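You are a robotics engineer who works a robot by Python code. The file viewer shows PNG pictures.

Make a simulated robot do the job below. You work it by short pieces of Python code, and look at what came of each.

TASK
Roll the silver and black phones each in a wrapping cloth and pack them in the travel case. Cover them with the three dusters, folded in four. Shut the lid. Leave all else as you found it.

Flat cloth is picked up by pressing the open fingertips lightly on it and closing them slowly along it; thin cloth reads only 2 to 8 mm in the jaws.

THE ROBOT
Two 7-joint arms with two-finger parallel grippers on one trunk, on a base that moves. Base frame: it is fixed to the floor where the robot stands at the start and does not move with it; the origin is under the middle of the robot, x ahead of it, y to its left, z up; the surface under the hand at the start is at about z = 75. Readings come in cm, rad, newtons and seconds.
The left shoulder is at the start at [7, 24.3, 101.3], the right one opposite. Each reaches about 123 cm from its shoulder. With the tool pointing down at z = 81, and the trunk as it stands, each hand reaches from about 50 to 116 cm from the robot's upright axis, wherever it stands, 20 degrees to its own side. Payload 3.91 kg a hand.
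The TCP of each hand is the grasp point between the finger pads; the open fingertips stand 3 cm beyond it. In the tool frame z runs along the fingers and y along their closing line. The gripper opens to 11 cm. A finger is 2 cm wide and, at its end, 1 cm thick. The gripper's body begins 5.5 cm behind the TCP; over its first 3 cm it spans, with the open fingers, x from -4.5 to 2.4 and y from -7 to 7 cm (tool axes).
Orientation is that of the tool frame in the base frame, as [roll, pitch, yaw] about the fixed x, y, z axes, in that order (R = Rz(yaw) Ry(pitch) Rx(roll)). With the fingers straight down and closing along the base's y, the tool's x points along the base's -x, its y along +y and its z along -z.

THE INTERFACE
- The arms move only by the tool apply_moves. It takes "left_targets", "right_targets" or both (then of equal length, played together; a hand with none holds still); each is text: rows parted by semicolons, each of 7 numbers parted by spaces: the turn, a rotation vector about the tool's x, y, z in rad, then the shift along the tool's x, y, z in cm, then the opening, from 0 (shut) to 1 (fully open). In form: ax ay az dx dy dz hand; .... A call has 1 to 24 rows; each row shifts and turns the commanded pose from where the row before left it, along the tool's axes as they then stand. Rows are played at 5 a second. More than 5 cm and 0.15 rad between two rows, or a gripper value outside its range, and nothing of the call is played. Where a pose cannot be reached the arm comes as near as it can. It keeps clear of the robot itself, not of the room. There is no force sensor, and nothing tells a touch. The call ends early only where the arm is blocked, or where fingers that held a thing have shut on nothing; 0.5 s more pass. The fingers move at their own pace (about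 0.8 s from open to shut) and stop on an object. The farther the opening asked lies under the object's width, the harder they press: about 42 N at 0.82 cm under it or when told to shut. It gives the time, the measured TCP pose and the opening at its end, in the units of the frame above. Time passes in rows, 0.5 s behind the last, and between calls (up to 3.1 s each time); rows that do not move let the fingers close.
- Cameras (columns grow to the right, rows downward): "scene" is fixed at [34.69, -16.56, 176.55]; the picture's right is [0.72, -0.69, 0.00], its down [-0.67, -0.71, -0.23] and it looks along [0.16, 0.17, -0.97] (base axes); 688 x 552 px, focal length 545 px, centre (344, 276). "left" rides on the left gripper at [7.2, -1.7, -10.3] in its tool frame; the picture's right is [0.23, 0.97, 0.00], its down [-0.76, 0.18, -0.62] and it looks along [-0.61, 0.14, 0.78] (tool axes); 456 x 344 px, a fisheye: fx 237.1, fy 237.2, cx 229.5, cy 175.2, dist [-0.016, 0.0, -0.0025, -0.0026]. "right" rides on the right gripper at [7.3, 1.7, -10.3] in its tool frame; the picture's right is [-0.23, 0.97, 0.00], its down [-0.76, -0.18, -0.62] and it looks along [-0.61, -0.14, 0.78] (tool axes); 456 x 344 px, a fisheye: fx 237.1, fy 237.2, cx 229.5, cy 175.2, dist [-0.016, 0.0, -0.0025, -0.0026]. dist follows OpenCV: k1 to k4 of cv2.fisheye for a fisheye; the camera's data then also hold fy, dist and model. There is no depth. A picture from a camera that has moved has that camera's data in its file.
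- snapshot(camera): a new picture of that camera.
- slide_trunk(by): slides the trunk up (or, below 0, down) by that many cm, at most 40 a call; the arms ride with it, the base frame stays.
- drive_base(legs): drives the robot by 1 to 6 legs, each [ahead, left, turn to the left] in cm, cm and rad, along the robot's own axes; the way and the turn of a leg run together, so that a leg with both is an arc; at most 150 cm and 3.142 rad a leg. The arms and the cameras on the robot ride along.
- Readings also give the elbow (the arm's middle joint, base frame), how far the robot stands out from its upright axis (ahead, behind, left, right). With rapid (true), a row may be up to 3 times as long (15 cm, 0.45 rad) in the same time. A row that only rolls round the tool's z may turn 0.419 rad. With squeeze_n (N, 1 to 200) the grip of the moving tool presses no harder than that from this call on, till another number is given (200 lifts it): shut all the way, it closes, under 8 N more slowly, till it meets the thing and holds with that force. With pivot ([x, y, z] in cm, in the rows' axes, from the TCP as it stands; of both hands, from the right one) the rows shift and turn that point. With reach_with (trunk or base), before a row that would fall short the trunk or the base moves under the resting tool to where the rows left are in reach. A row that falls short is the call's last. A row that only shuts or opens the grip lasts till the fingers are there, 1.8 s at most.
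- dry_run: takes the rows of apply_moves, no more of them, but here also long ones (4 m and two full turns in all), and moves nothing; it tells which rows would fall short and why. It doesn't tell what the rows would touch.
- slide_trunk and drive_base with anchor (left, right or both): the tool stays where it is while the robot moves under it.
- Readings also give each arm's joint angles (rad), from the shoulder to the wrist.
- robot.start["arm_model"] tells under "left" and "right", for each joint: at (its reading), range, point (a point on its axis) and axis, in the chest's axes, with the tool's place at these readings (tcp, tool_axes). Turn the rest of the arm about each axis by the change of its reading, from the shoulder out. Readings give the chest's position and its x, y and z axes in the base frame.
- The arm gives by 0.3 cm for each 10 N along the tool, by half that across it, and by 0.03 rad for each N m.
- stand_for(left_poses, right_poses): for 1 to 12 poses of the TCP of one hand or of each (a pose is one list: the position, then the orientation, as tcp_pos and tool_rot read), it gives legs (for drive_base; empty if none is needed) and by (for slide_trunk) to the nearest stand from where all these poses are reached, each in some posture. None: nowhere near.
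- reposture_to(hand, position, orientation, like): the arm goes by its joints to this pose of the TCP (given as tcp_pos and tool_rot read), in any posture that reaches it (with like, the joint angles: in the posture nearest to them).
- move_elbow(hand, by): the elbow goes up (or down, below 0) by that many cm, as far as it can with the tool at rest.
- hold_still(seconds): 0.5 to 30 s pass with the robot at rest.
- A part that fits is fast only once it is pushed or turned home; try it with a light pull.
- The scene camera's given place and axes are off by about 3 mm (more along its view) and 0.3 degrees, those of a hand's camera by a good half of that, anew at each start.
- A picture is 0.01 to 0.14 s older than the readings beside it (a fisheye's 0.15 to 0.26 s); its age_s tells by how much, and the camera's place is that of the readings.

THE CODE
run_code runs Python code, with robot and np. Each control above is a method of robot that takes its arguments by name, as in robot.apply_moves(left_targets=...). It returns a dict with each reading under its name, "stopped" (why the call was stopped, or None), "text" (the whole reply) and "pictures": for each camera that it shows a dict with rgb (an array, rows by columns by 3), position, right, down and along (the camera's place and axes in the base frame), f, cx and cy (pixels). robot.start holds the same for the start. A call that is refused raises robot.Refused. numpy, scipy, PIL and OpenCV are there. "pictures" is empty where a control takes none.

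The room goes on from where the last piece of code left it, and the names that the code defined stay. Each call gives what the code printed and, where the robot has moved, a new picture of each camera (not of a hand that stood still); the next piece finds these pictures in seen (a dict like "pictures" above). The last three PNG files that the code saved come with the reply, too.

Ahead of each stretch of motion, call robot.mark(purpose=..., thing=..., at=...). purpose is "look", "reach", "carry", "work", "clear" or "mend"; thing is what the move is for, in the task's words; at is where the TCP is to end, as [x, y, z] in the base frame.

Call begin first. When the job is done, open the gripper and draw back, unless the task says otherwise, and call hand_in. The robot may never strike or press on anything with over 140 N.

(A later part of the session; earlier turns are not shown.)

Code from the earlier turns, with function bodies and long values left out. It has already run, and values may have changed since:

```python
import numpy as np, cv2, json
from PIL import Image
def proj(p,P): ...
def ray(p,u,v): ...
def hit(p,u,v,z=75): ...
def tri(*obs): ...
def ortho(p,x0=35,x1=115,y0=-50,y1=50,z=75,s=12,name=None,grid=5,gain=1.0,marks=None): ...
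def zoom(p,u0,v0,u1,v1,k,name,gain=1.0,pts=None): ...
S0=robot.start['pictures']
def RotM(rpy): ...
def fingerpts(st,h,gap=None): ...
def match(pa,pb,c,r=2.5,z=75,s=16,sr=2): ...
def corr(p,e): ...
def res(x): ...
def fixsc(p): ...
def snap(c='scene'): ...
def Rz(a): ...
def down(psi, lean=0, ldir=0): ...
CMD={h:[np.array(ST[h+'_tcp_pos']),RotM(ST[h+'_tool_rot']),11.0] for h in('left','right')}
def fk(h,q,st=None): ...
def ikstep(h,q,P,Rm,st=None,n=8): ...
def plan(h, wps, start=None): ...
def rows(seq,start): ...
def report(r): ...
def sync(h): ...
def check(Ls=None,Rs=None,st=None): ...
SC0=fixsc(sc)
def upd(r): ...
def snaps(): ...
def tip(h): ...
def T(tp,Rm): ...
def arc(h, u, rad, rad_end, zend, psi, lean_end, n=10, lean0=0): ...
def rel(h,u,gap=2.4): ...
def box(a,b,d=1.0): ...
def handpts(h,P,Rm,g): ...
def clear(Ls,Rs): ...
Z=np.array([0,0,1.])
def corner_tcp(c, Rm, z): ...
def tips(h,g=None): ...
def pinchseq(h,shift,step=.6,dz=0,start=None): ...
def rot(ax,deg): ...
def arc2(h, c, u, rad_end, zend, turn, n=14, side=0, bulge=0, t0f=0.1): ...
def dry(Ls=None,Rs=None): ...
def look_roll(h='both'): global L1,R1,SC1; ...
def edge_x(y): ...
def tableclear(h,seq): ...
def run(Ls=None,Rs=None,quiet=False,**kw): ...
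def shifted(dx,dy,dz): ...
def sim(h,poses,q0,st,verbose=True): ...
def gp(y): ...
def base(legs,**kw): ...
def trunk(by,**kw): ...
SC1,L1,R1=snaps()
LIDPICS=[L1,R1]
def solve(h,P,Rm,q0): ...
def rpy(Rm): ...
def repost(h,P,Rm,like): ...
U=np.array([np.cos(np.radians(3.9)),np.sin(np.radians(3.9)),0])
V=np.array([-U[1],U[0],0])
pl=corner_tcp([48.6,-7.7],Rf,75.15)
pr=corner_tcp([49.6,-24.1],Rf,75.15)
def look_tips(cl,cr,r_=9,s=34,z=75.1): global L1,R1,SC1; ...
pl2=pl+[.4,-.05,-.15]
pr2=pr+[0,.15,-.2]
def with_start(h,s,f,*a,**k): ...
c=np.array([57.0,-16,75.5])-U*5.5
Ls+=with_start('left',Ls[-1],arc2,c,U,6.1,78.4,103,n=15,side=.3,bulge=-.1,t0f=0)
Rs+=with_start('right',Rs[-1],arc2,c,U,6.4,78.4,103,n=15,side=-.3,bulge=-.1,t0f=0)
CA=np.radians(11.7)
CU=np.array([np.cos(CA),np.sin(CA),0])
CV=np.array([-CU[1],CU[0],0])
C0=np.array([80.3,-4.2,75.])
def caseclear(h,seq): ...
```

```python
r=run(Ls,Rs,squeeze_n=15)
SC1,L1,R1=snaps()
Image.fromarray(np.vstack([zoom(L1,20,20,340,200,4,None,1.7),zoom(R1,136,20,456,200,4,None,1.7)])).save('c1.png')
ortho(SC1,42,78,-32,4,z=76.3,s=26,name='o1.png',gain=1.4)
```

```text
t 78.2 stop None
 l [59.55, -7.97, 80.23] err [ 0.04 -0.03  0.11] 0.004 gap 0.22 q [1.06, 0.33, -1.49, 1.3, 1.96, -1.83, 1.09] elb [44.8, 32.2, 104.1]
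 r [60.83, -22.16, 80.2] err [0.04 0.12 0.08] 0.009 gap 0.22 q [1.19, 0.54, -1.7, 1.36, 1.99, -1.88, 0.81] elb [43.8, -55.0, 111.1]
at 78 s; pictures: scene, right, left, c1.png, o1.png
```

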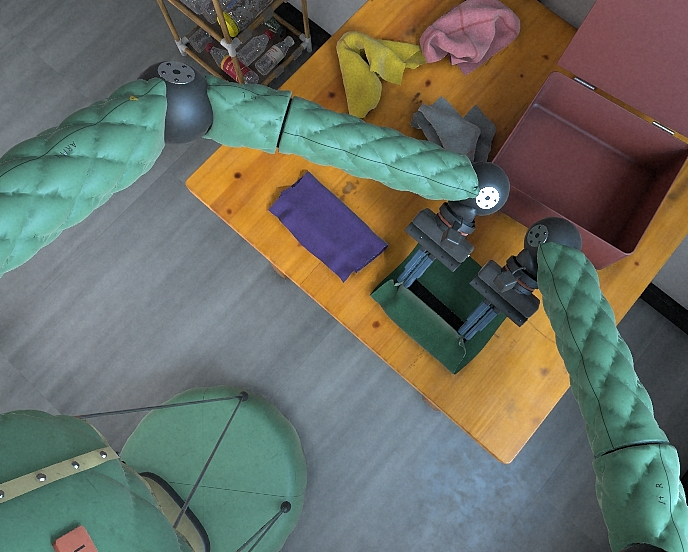

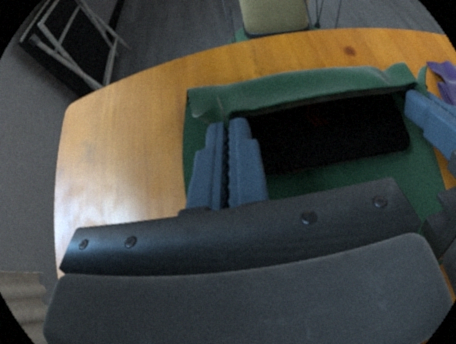

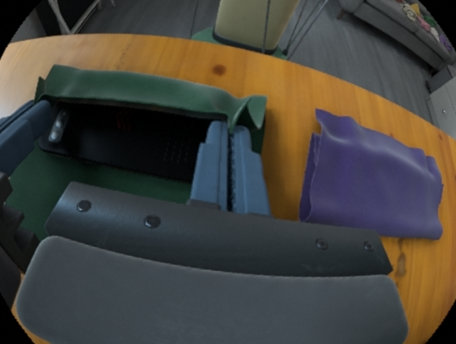

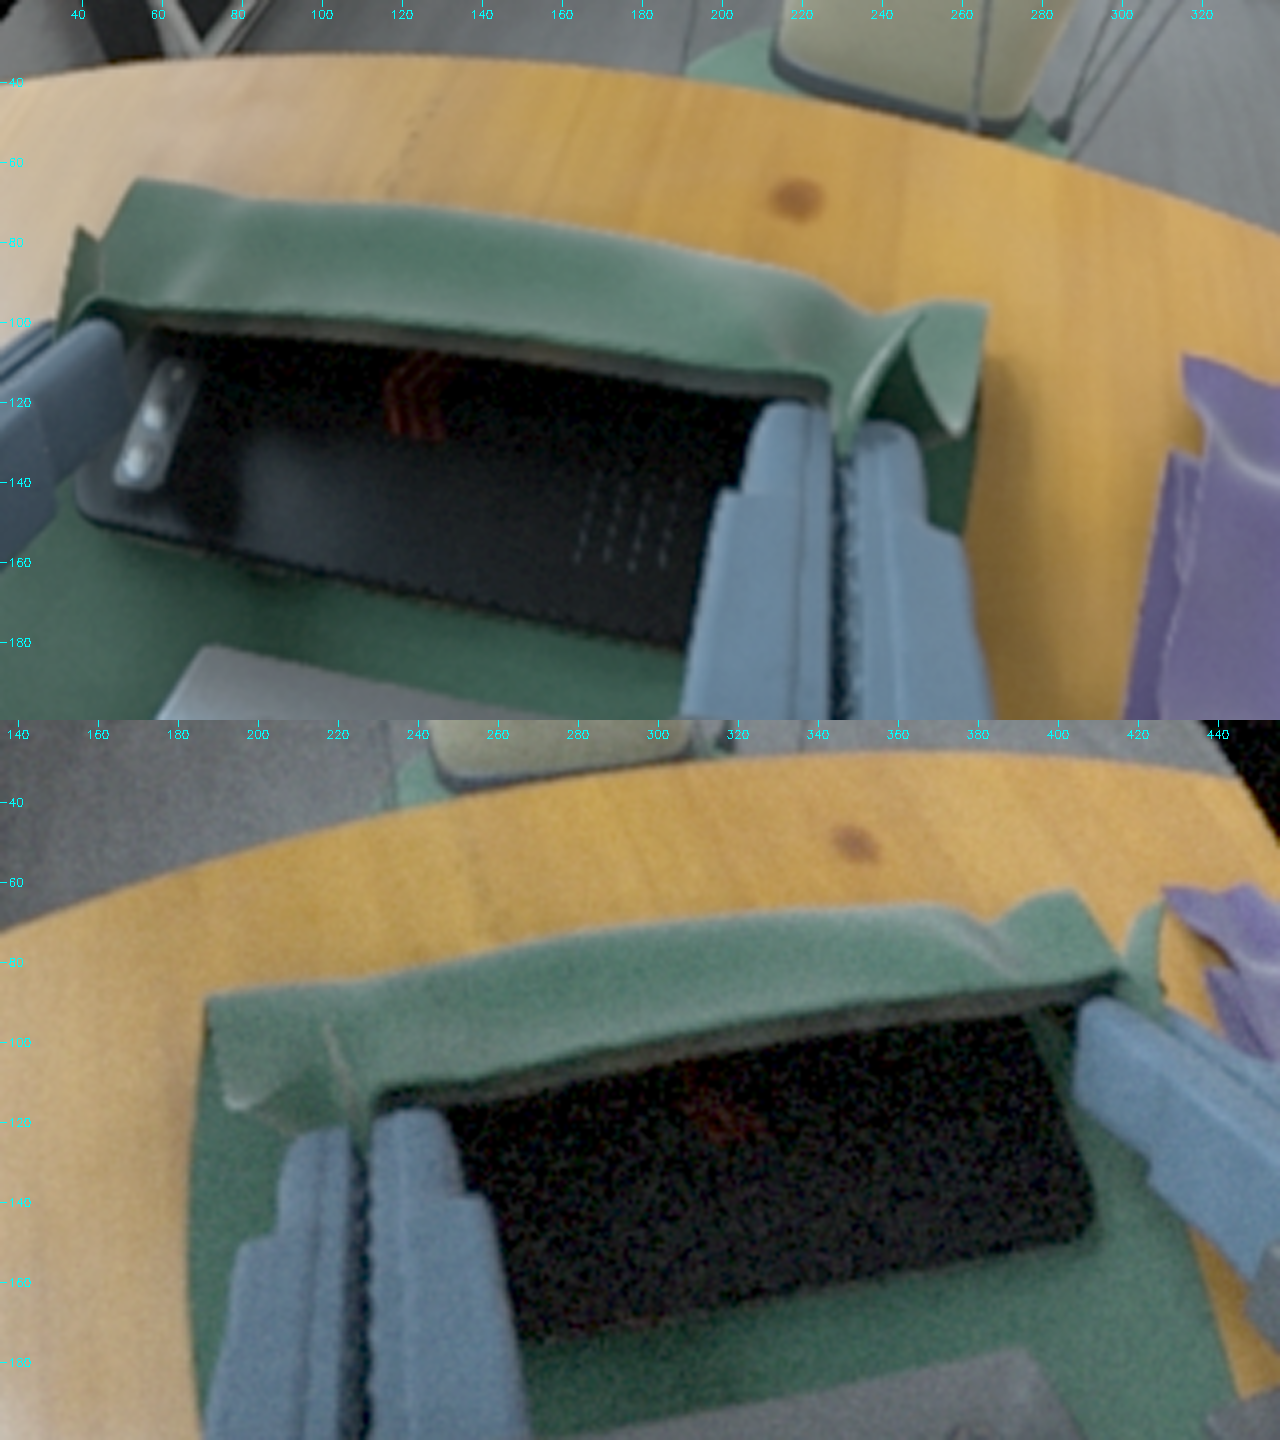

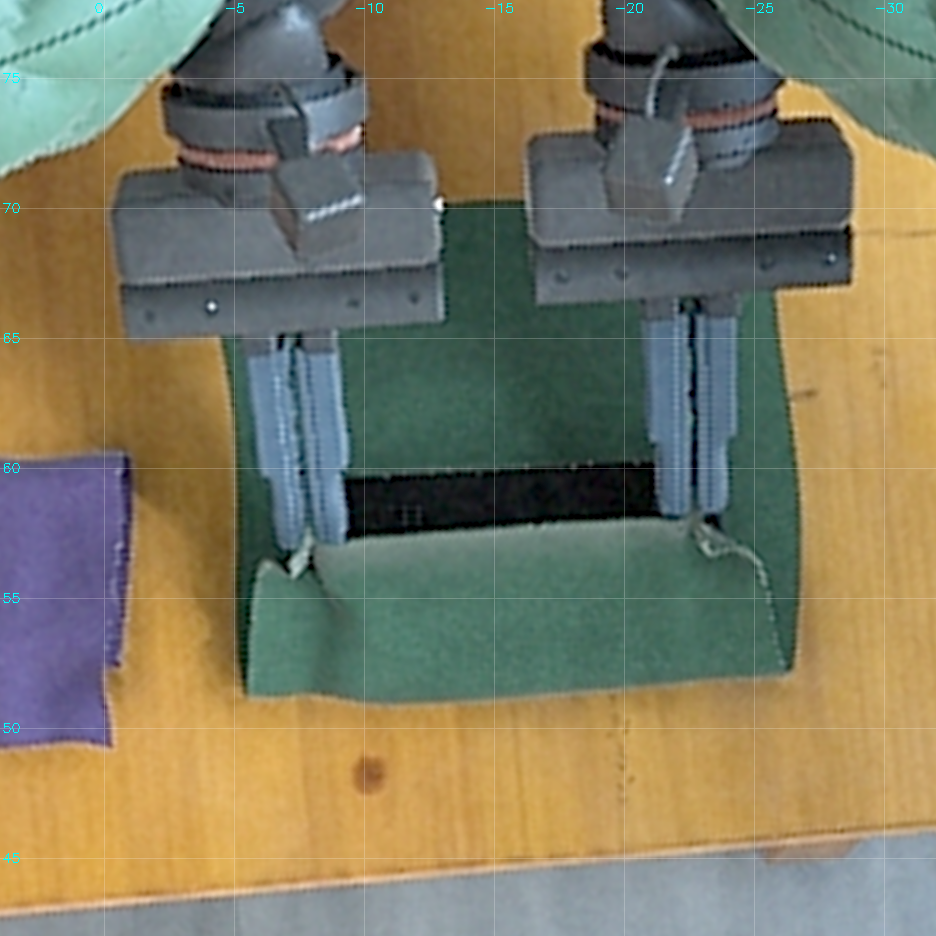

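```python
robot.mark(purpose='reach',thing='far corners of the green wrapping cloth',at=[69.3,-6.5,78.3])
Rl=down(3.9,30,183.9);Rm1=down(3.9,45,183.9)
pl=corner_tcp([68.7,-6.6],Rl,75.15);pr=corner_tcp([69.8,-22.6],Rl,75.15)
Ls=plan('left',[(None,None,2.0),(T(tip('left')+U*3+Z*1.2,Rm1),Rm1,2.5,2),(pl+Z*1.8,Rl,3.9,3,3)])
Rs=plan('right',[(None,None,2.0),(T(tip('right')+U*3+Z*1.2,Rm1),Rm1,2.5,2),(pr+Z*1.8,Rl,3.9,3,3)])
clear(Ls,Rs);print(caseclear('left',Ls),caseclear('right',Rs),caseclear('left',[(pl,Rl,3.9)]),caseclear('right',[(pr,Rl,3.9)]))
if dry(Ls,Rs):
    r=run(Ls,Rs,squeeze_n=30);look_tips((65,-9),(65,-21));ortho(SC1,42,78,-32,4,z=76.3,s=26,name='o1.png',gain=1.4)
```

```text
hand-hand 3.2 at 1 of 6 min z [76.92 76.92]
2.01 3.31 1.45 3.27
every row is in reach
t 85.0 stop None
 l [69.35, -6.51, 80.12] err [-0.03  0.04  0.1 ] 0.002 gap 3.94 q [1.16, 0.33, -1.52, 1.27, 1.66, -1.65, 1.0] elb [47.0, 32.2, 108.6]
 r [70.45, -22.55, 80.09] err [-0.03  0.    0.07] 0.001 gap 3.92 q [1.29, 0.53, -1.74, 1.34, 1.75, -1.6, 0.73] elb [45.5, -54.6, 115.5]
at 85 s; pictures: scene, right, left, c1.png, o1.png
```

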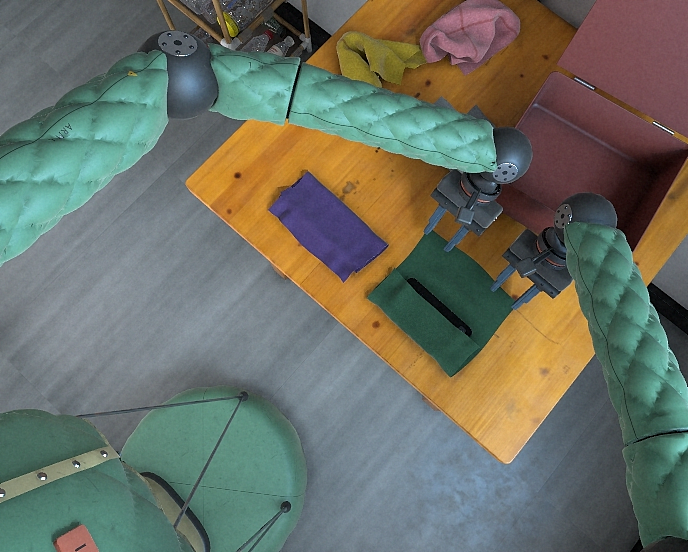

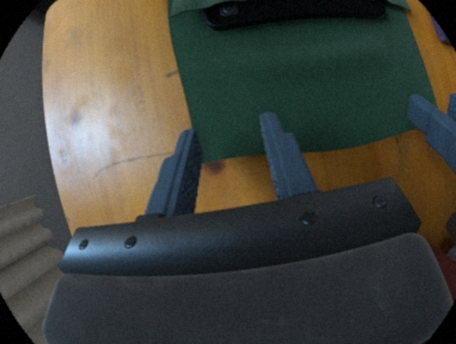

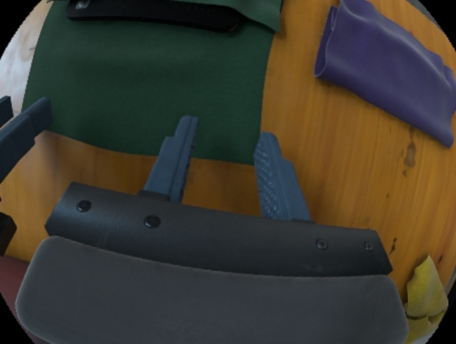

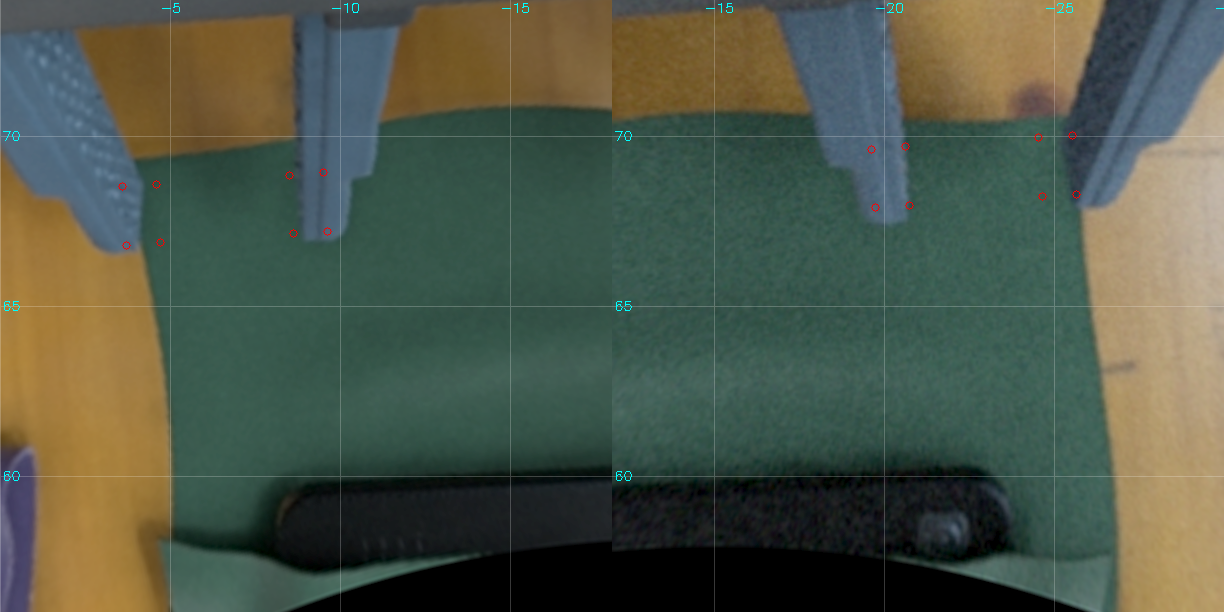

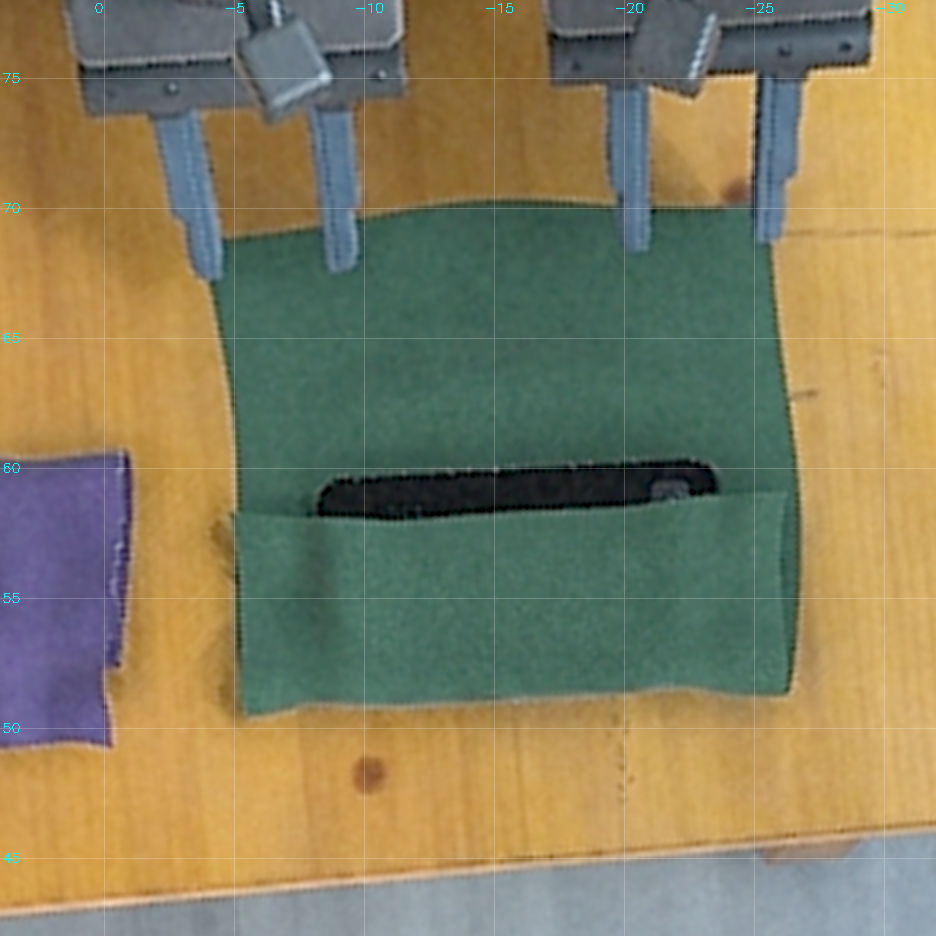

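```python
pl2=pl+[0,-.2,-.27];pr2=pr+[-.05,0,-.25]
Ls=plan('left',[(pl2+Z*.5,None,None,2),(pl2,None,None,.6),(None,None,None)]);Rs=plan('right',[(pr2+Z*.5,None,None,2),(pr2,None,None,.6),(None,None,None)])
r=run(Ls,Rs,quiet=False)
robot.mark(purpose='work',thing='roll the black phone in the green wrapping cloth: second flap',at=[49,-9,79.3])
Ls=pinchseq('left',-V*1.3);Rs=pinchseq('right',V*1.3);clear(Ls,Rs)
r=run(Ls,Rs)
SC1,L1,R1=snaps()
Image.fromarray(np.hstack([zoom(L1,0,0,300,220,3,None,1.7),zoom(R1,156,0,456,220,3,None,1.7)])).save('c1.png')
```

```text
t 85.7 stop None
 l [69.38, -6.69, 78.25] err [0.   0.06 0.3 ] 0.002 gap 3.94 q [1.14, 0.32, -1.52, 1.24, 1.64, -1.64, 0.98] elb [46.8, 31.5, 107.6]
 r [70.37, -22.46, 78.25] err [-0.06  0.09  0.28] 0.004 gap 3.92 q [1.28, 0.52, -1.76, 1.31, 1.75, -1.57, 0.71] elb [45.7, -53.9, 114.8]
hand-hand 2.0 at 5 of 7 min z [74.86 74.88]
t 87.8 stop None
 l [69.52, -7.95, 78.24] err [0.06 0.1  0.29] 0.007 gap 0.22 q [1.14, 0.3, -1.52, 1.22, 1.64, -1.64, 0.99] elb [47.1, 30.2, 107.4]
 r [70.36, -21.3, 78.24] err [ 0.02 -0.04  0.27] 0.004 gap 0.22 q [1.28, 0.5, -1.76, 1.3, 1.75, -1.58, 0.72] elb [46.0, -53.2, 114.5]
at 88 s; pictures: scene, right, left, c1.png
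```

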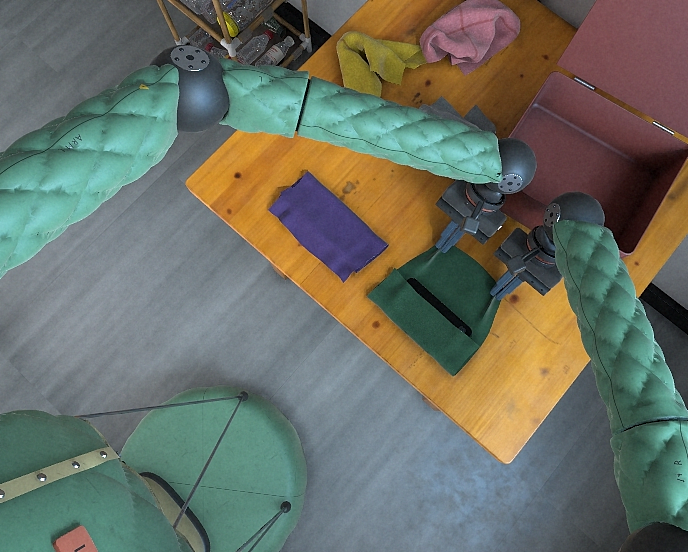

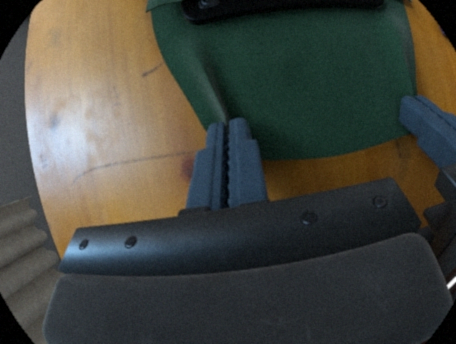

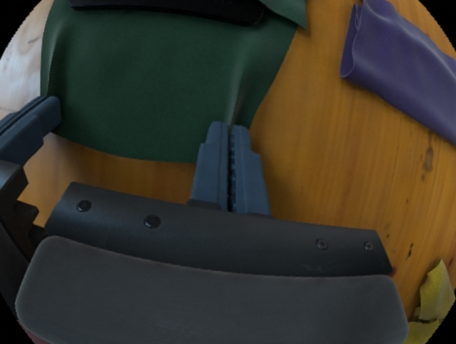

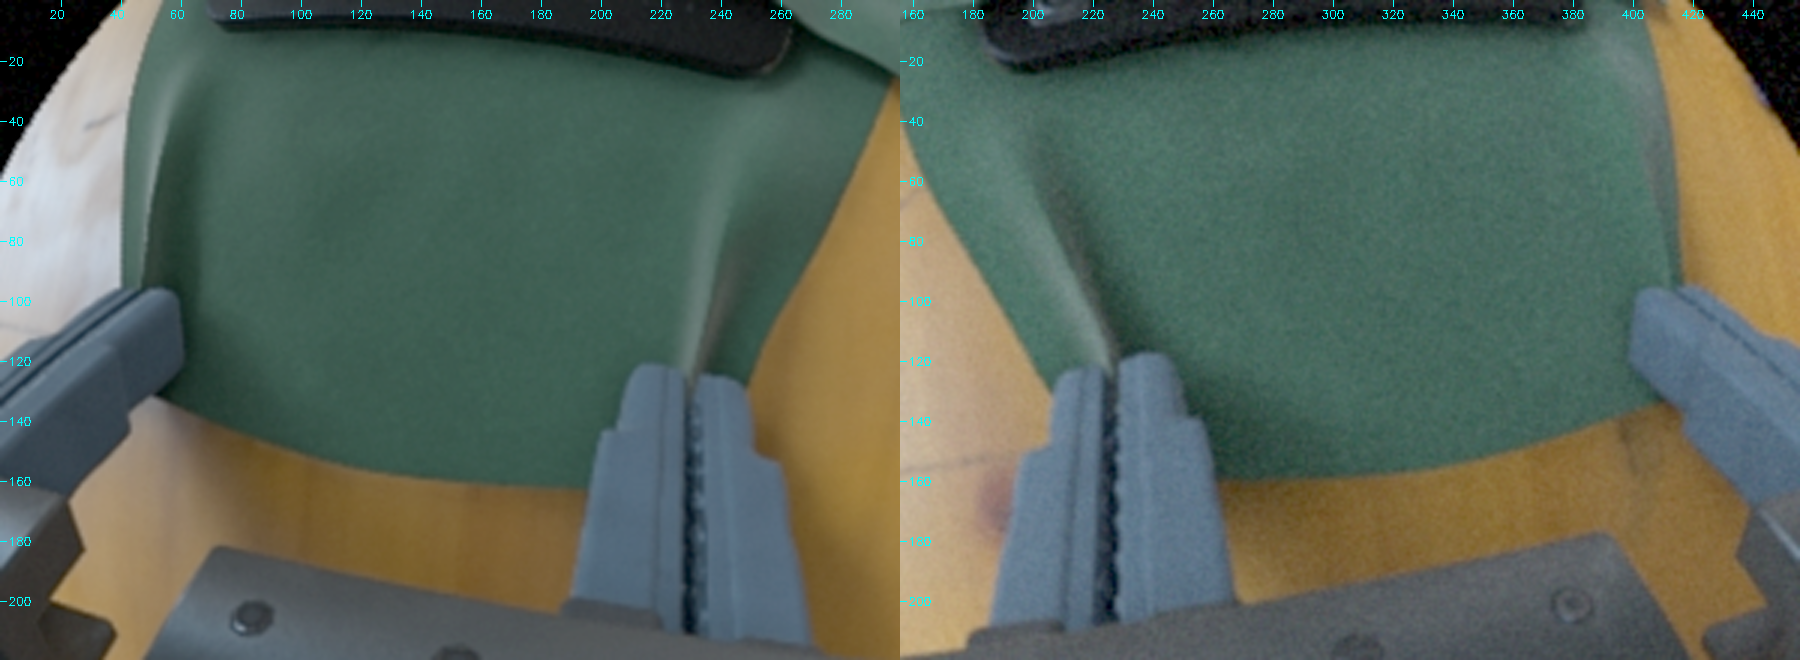

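```python
c=np.array([59.95,-15.6,75.5])
Ls=arc2('left',c,-U,7.9,78.5,105,n=15,side=-.35,bulge=-.2,t0f=0);Rs=arc2('right',c,-U,8.1,78.5,105,n=15,side=.55,bulge=-.2,t0f=0)
print(Ls[-1][0],Ls[-1][1][:,2],Rs[-1][0])
clear(Ls,Rs);print(tableclear('left',Ls),tableclear('right',Rs));check(Ls,Rs)
if dry(Ls,Rs):
    r=run(Ls,Rs,squeeze_n=15);look_roll();ortho(SC1,42,70,-32,4,z=76.3,s=26,name='o1.png',gain=1.4)
```

```text
[48.68517137 -9.11667917 79.27645714] [ 0.96368901  0.06569773 -0.25881905] [ 49.44701892 -23.23237757  79.27645714]
hand-hand 2.1 at 0 of 15 min z [72. 72.]
1.54 1.56
left 15 margin [1.72 0.73 0.44 0.4  1.3  0.13 0.94] end [ 1.11  0.34 -2.13  2.02 -0.33 -1.88  2.06] elbow [ 45.  33. 104.]
right 15 margin [1.59 0.94 0.59 0.26 1.18 0.52 1.05] end [ 0.96  0.86 -1.98  2.17 -0.67 -1.42  1.95] elbow [ 30. -69. 106.]
every row is in reach
t 91.4 stop None
 l [48.55, -9.18, 79.31] err [-0.14 -0.06  0.03] 0.008 gap 0.24 q [1.09, 0.35, -2.11, 2.03, -0.36, -1.89, 2.03] elb [44.2, 33.6, 103.7]
 r [49.28, -23.2, 79.3] err [-0.17  0.03  0.02] 0.005 gap 0.24 q [0.95, 0.87, -1.97, 2.18, -0.68, -1.42, 1.94] elb [28.7, -69.5, 106.2]
at 91 s; pictures: scene, right, left, c1.png, o1.png
```

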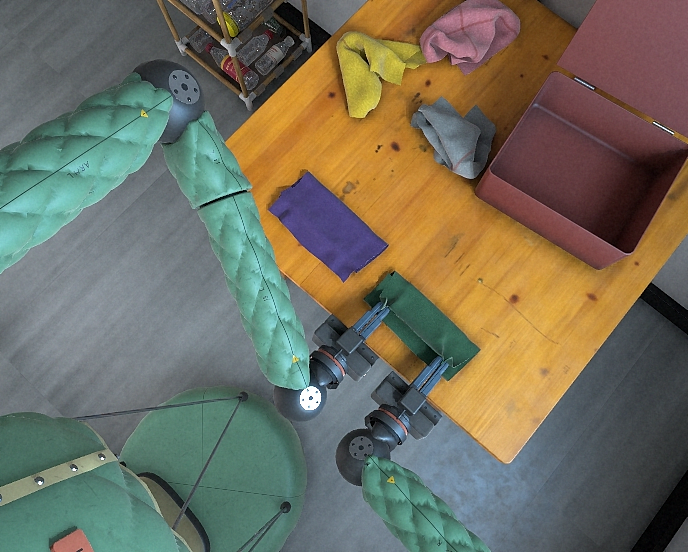

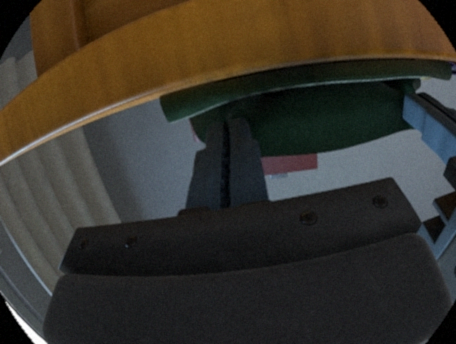

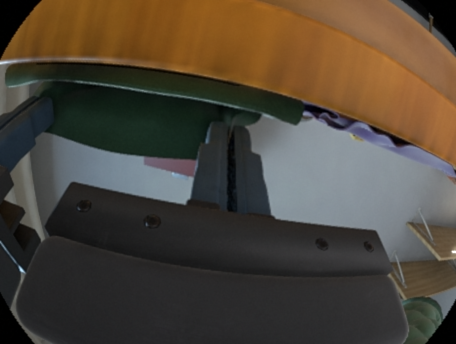

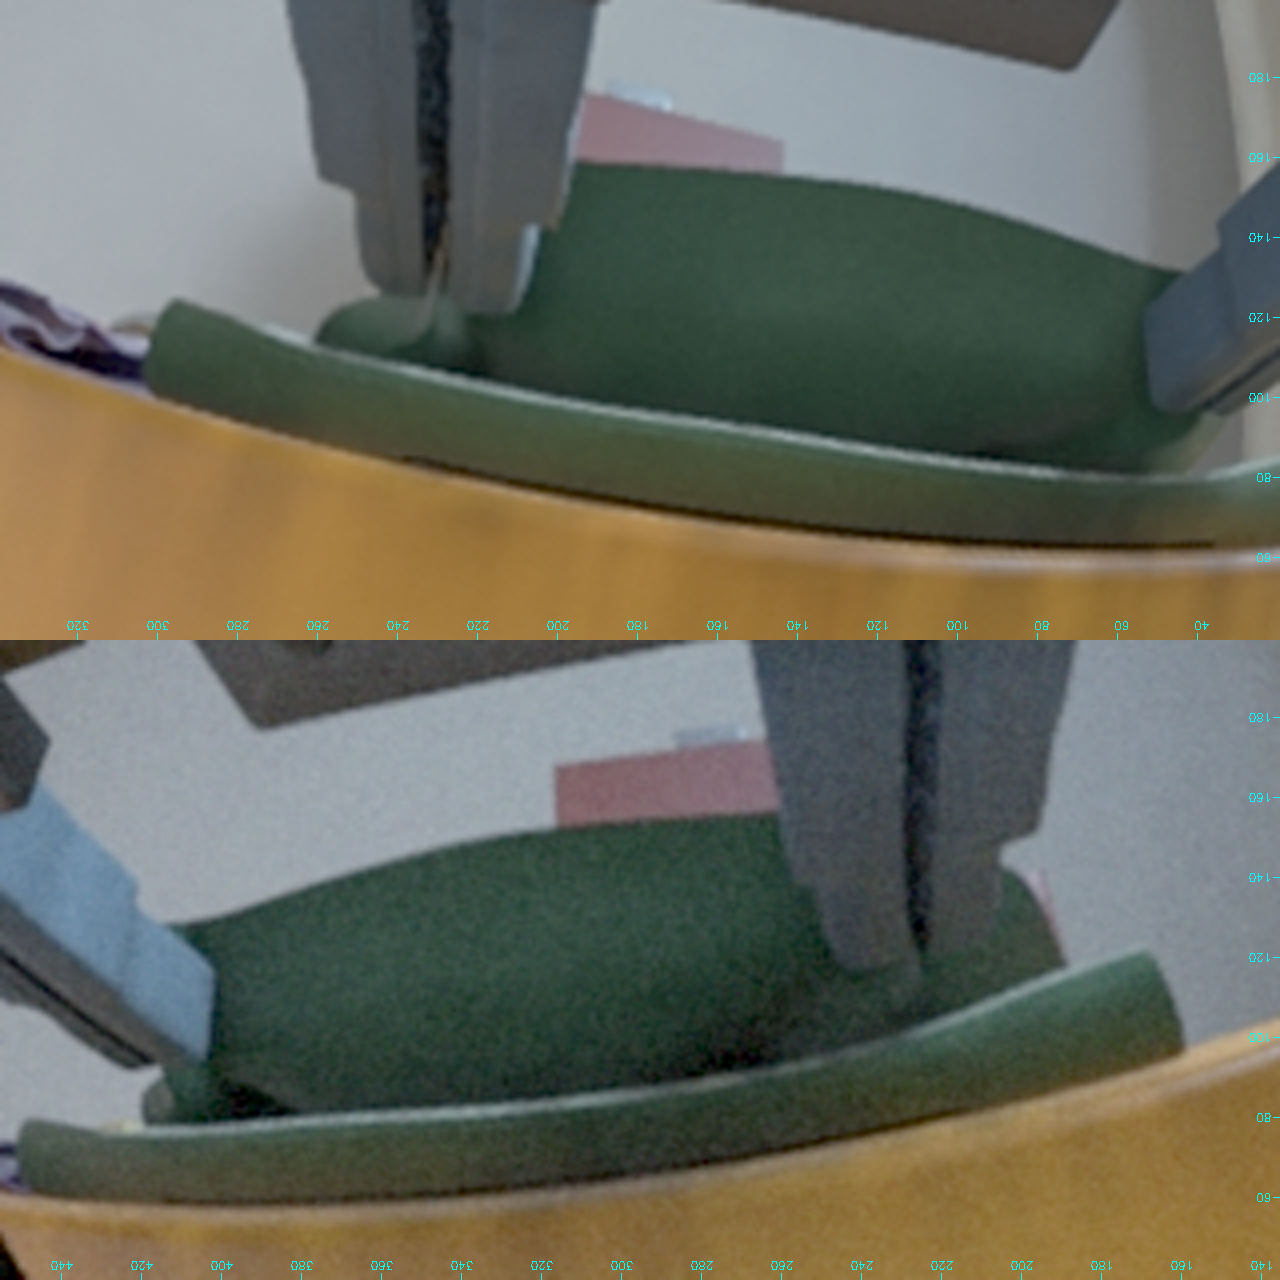

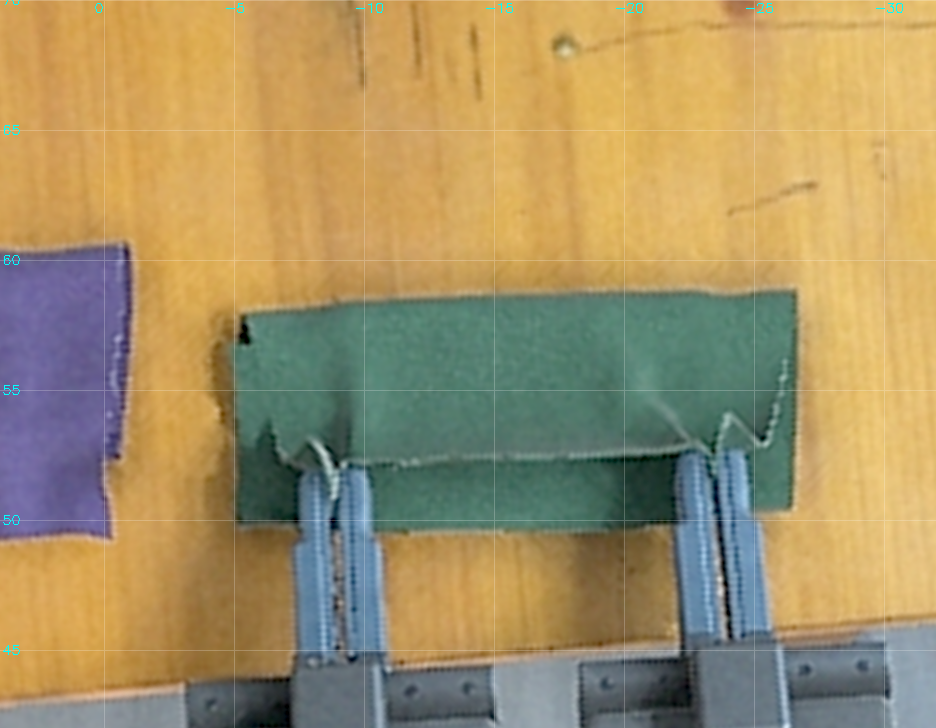

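```python
robot.mark(purpose='clear',thing='green wrapping cloth',at=[45.5,-9.4,84])
def rel2(h): 
    p=CMD[h][0];return [(None,None,2.0),(p-U*3+Z*.6,None,None,1.5),(p-U*3.2+Z*4.5,None,None,4)]
Ls=plan('left',rel2('left'));Rs=plan('right',rel2('right'))
RgL=down(-88);RgR=down(92.5)
Ls2=plan('left',[([50,2,87],down(-30,35,4),8,4),([55.6,10,85],RgL,11,4)],start=Ls[-1])
Rs2=plan('right',[([50,-22,87],down(40,35,4),8,4),([54.3,-16,85],RgR,11,4)],start=Rs[-1])
clear(Ls+Ls2,Rs+Rs2);print(tableclear('left',Ls+Ls2),tableclear('right',Rs+Rs2));check(Ls+Ls2,Rs+Rs2)
if dry(Ls+Ls2,Rs+Rs2):
    r=run(Ls,Rs,squeeze_n=30,quiet=True)
    robot.mark(purpose='reach',thing='the rolled silver and black phones',at=[55.6,10,78.3])
    r=run(Ls2,Rs2)
    look_tips((55,10),(54,-16),r_=13,s=24,z=76);ortho(SC1,42,70,-32,26,z=76.3,s=22,name='o1.png',gain=1.4)
```

```text
hand-hand 2.9 at 0 of 21 min z [72. 72.]
2.53 2.53
left 21 margin [1.21 0.74 0.22 0.24 1.44 0.05 0.96] end [ 1.76  0.63 -2.35  2.    1.42 -0.9  -0.17] elbow [ 44.  47. 135.]
right 20 margin [1.31 0.97 0.36 0.17 1.49 0.54 1.06] end [ 1.66  0.57 -2.21  2.    1.38 -1.01 -0.15] elbow [ 46. -57. 131.]
every row is in reach
t 102.3 stop None
 l [55.58, 9.94, 85.07] err [-0.02 -0.06  0.07] 0.006 gap 11.0 q [1.5, 0.77, -2.0, 2.03, 1.3, -1.17, -0.21] elb [40.0, 53.2, 125.1]
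 r [54.28, -16.09, 85.03] err [-0.02 -0.09  0.03] 0.007 gap 11.0 q [1.66, 0.59, -2.19, 2.03, 1.36, -1.02, -0.14] elb [45.7, -58.0, 131.2]
at 102 s; pictures: scene, right, left, c1.png, o1.png
```

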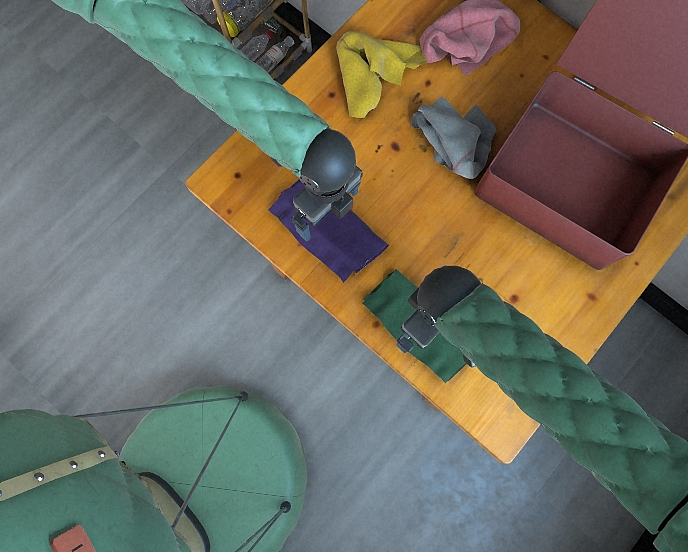

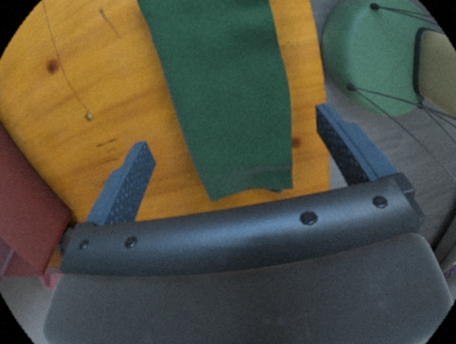

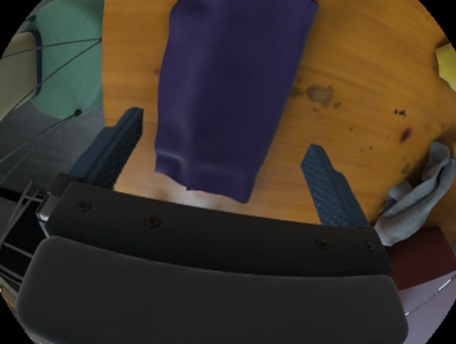

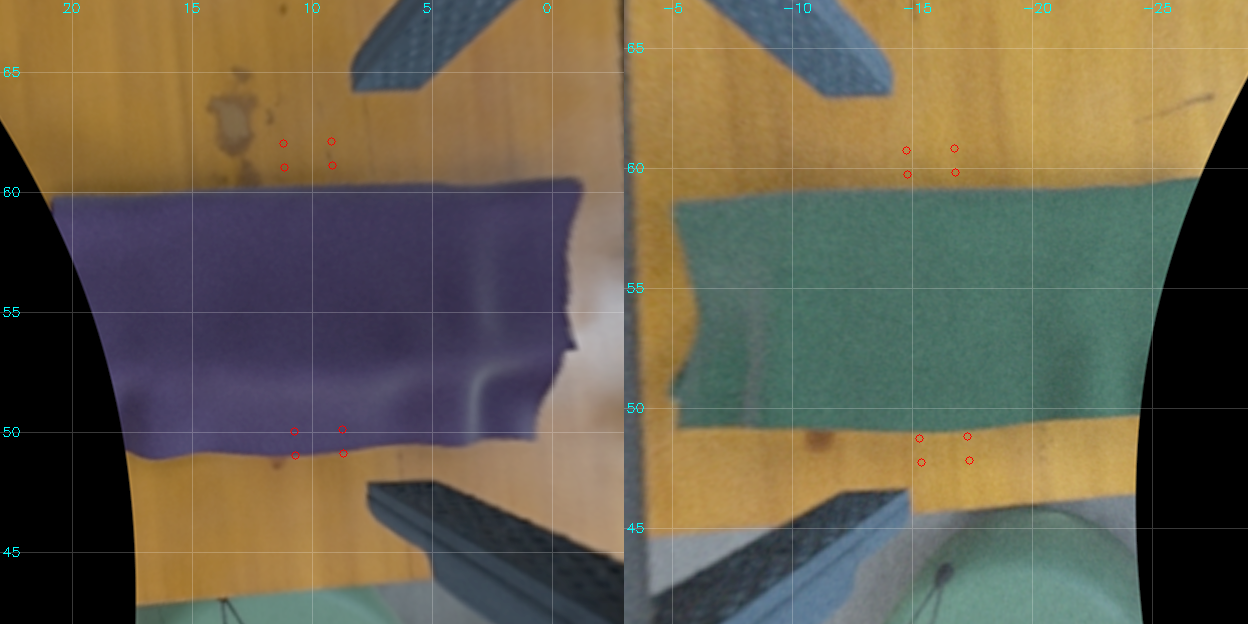

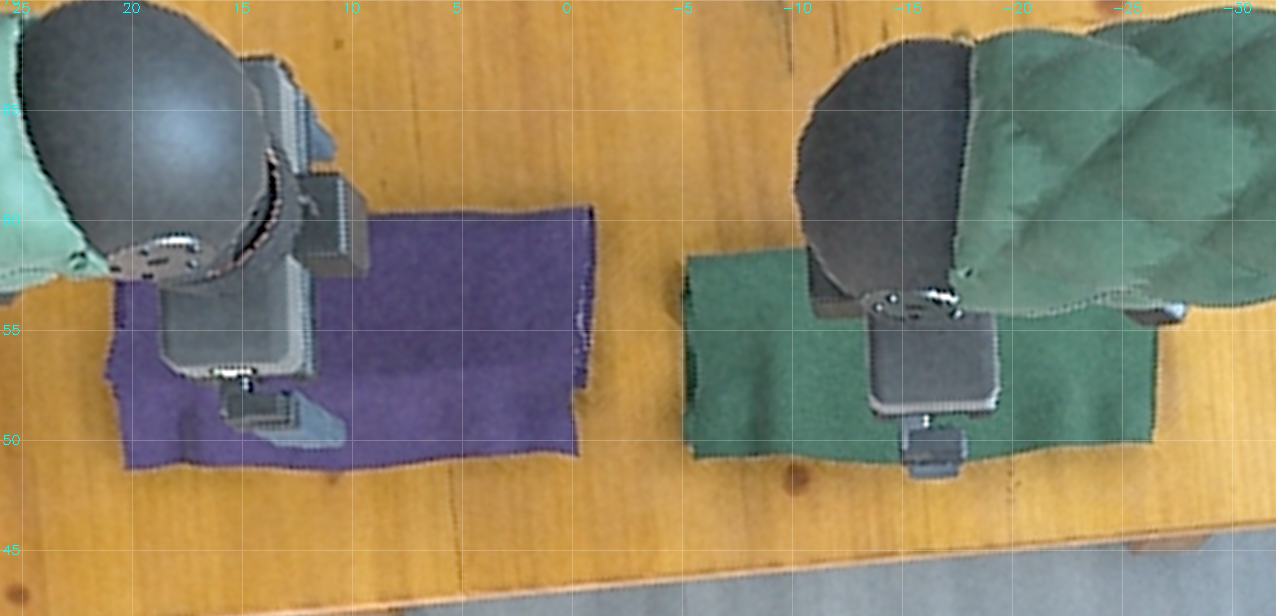

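```python
Ls=plan('left',[([56.15,10.1,80.5],None,9.6,3,3),([56.15,10.1,78.25],None,None,1),(None,None,None),(None,None,0)])
Rs=plan('right',[([54.65,-15.9,80.5],None,9.9,3,3),([54.65,-15.9,78.28],None,None,1),(None,None,None),(None,None,0)])
r=run(Ls,Rs,squeeze_n=20)
SC1,L1,R1=snaps()
Image.fromarray(np.hstack([zoom(L1,90,0,380,220,3,None,1.7),zoom(R1,90,0,380,220,3,None,1.7)])).save('c1.png')
ortho(SC1,42,70,-32,26,z=76.3,s=22,name='o1.png',gain=1.4)
```

```text
t 105.9 stop None
 l [56.08, 10.08, 78.29] err [-0.07 -0.02  0.04] 0.004 gap 7.17 q [1.42, 0.73, -2.03, 1.94, 1.23, -1.1, -0.21] elb [40.7, 51.8, 121.5]
 r [54.65, -15.95, 78.46] err [ 0.   -0.05  0.18] 0.011 gap 8.56 q [1.52, 0.58, -2.16, 1.94, 1.28, -1.02, -0.15] elb [45.8, -57.5, 125.0]
at 106 s; pictures: scene, right, left, c1.png, o1.png
```

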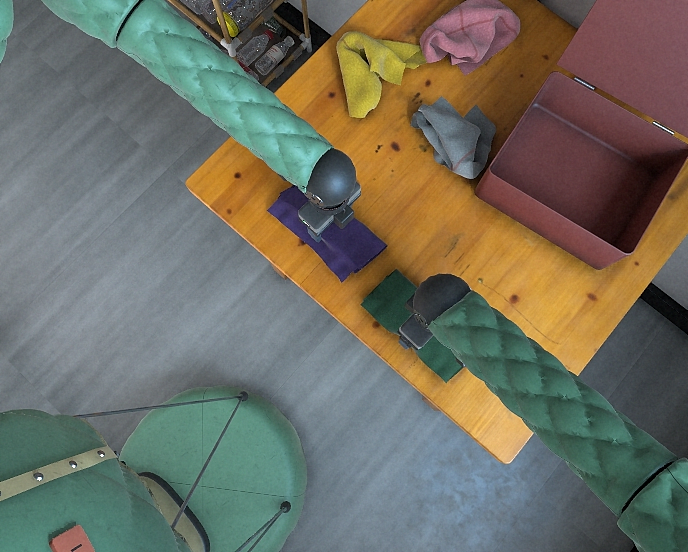

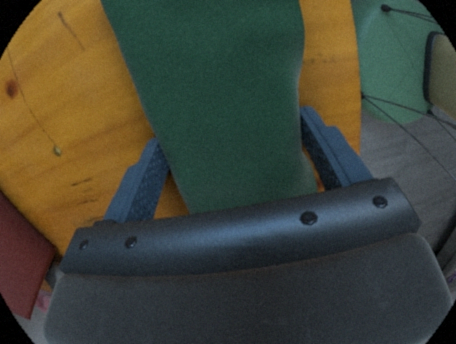

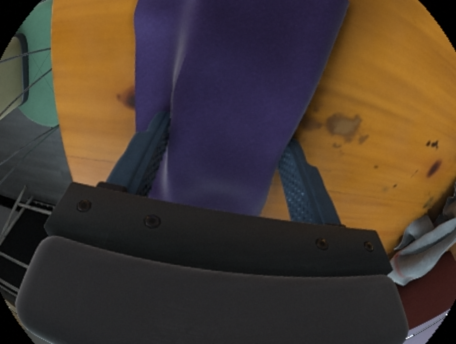

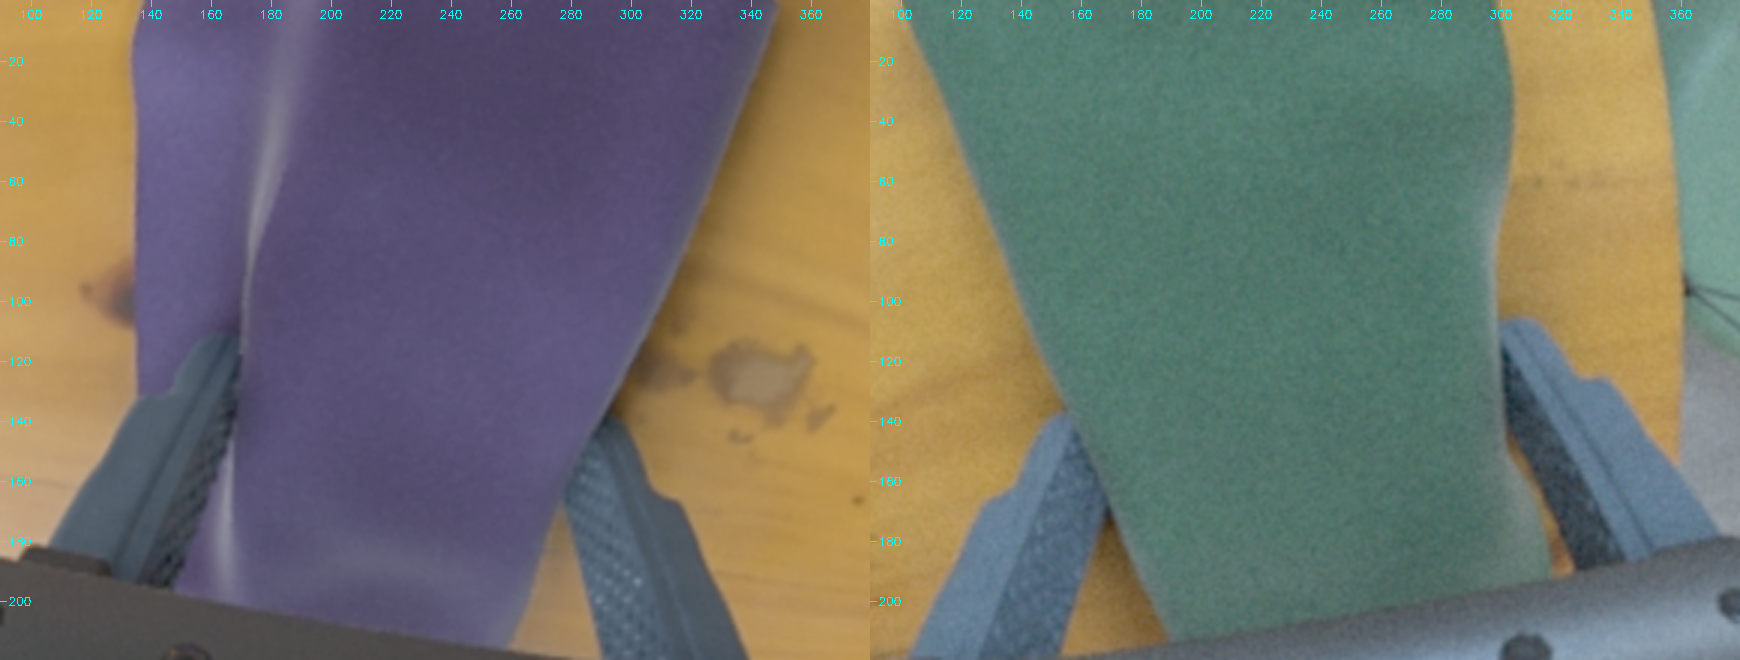

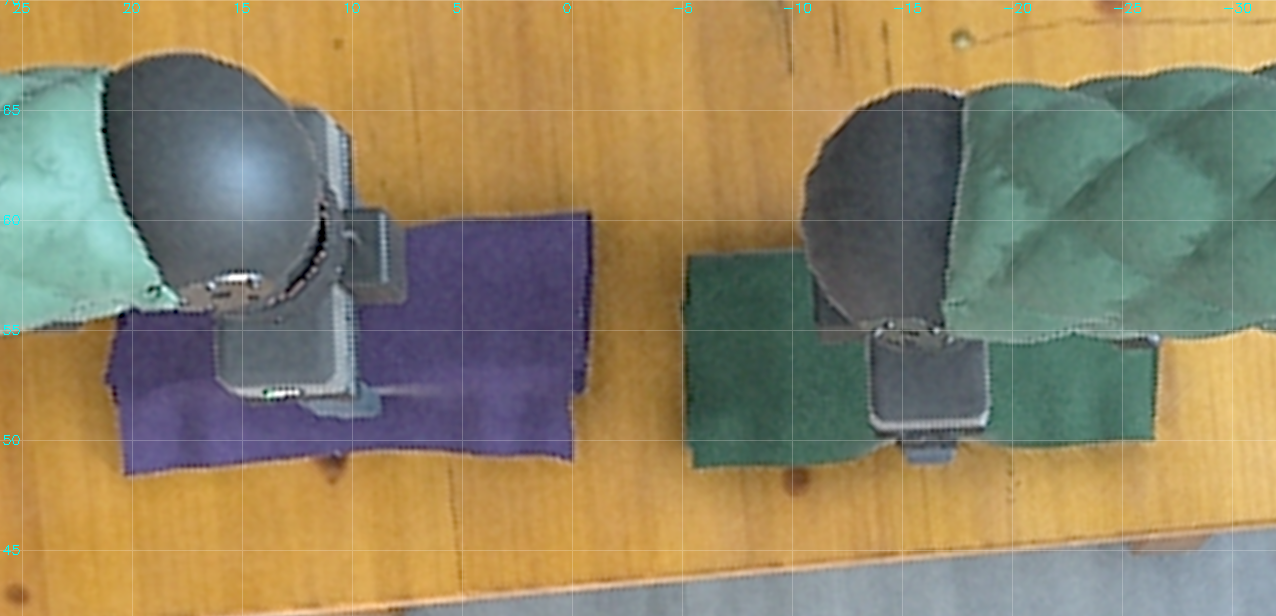

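```python
def casepts(C0,ang,D,W,H):
    u=np.array([np.cos(ang),np.sin(ang),0]);v=np.array([u[1],-u[0],0]);o=[]
    for z in(0,H):
        for a,b,c,d in[(0,0,D,0),(0,0,0,W),(D,0,D,W),(0,W,D,W)]:
            for t in np.linspace(0,1,7): o.append(C0+u*(a+(c-a)*t)+v*(b+(d-b)*t)+Z*z)
    return np.array(o)
cp=casepts(C0,CA,24.5,28.7,11)
zoom(SC1,460,50,688,290,5,'c1.png',1.3,cp)
ortho(SC1,75,115,-38,6,z=86,s=24,name='o1.png',gain=1.3)
a=zoom(LIDPICS[0],110,20,290,170,5,None,1.4,cp);b=zoom(LIDPICS[1],110,80,290,230,5,None,1.4,cp)
Image.fromarray(np.hstack([a,b])).save('c2.png')
```

```text
at 106 s; pictures: c1.png, o1.png, c2.png
```

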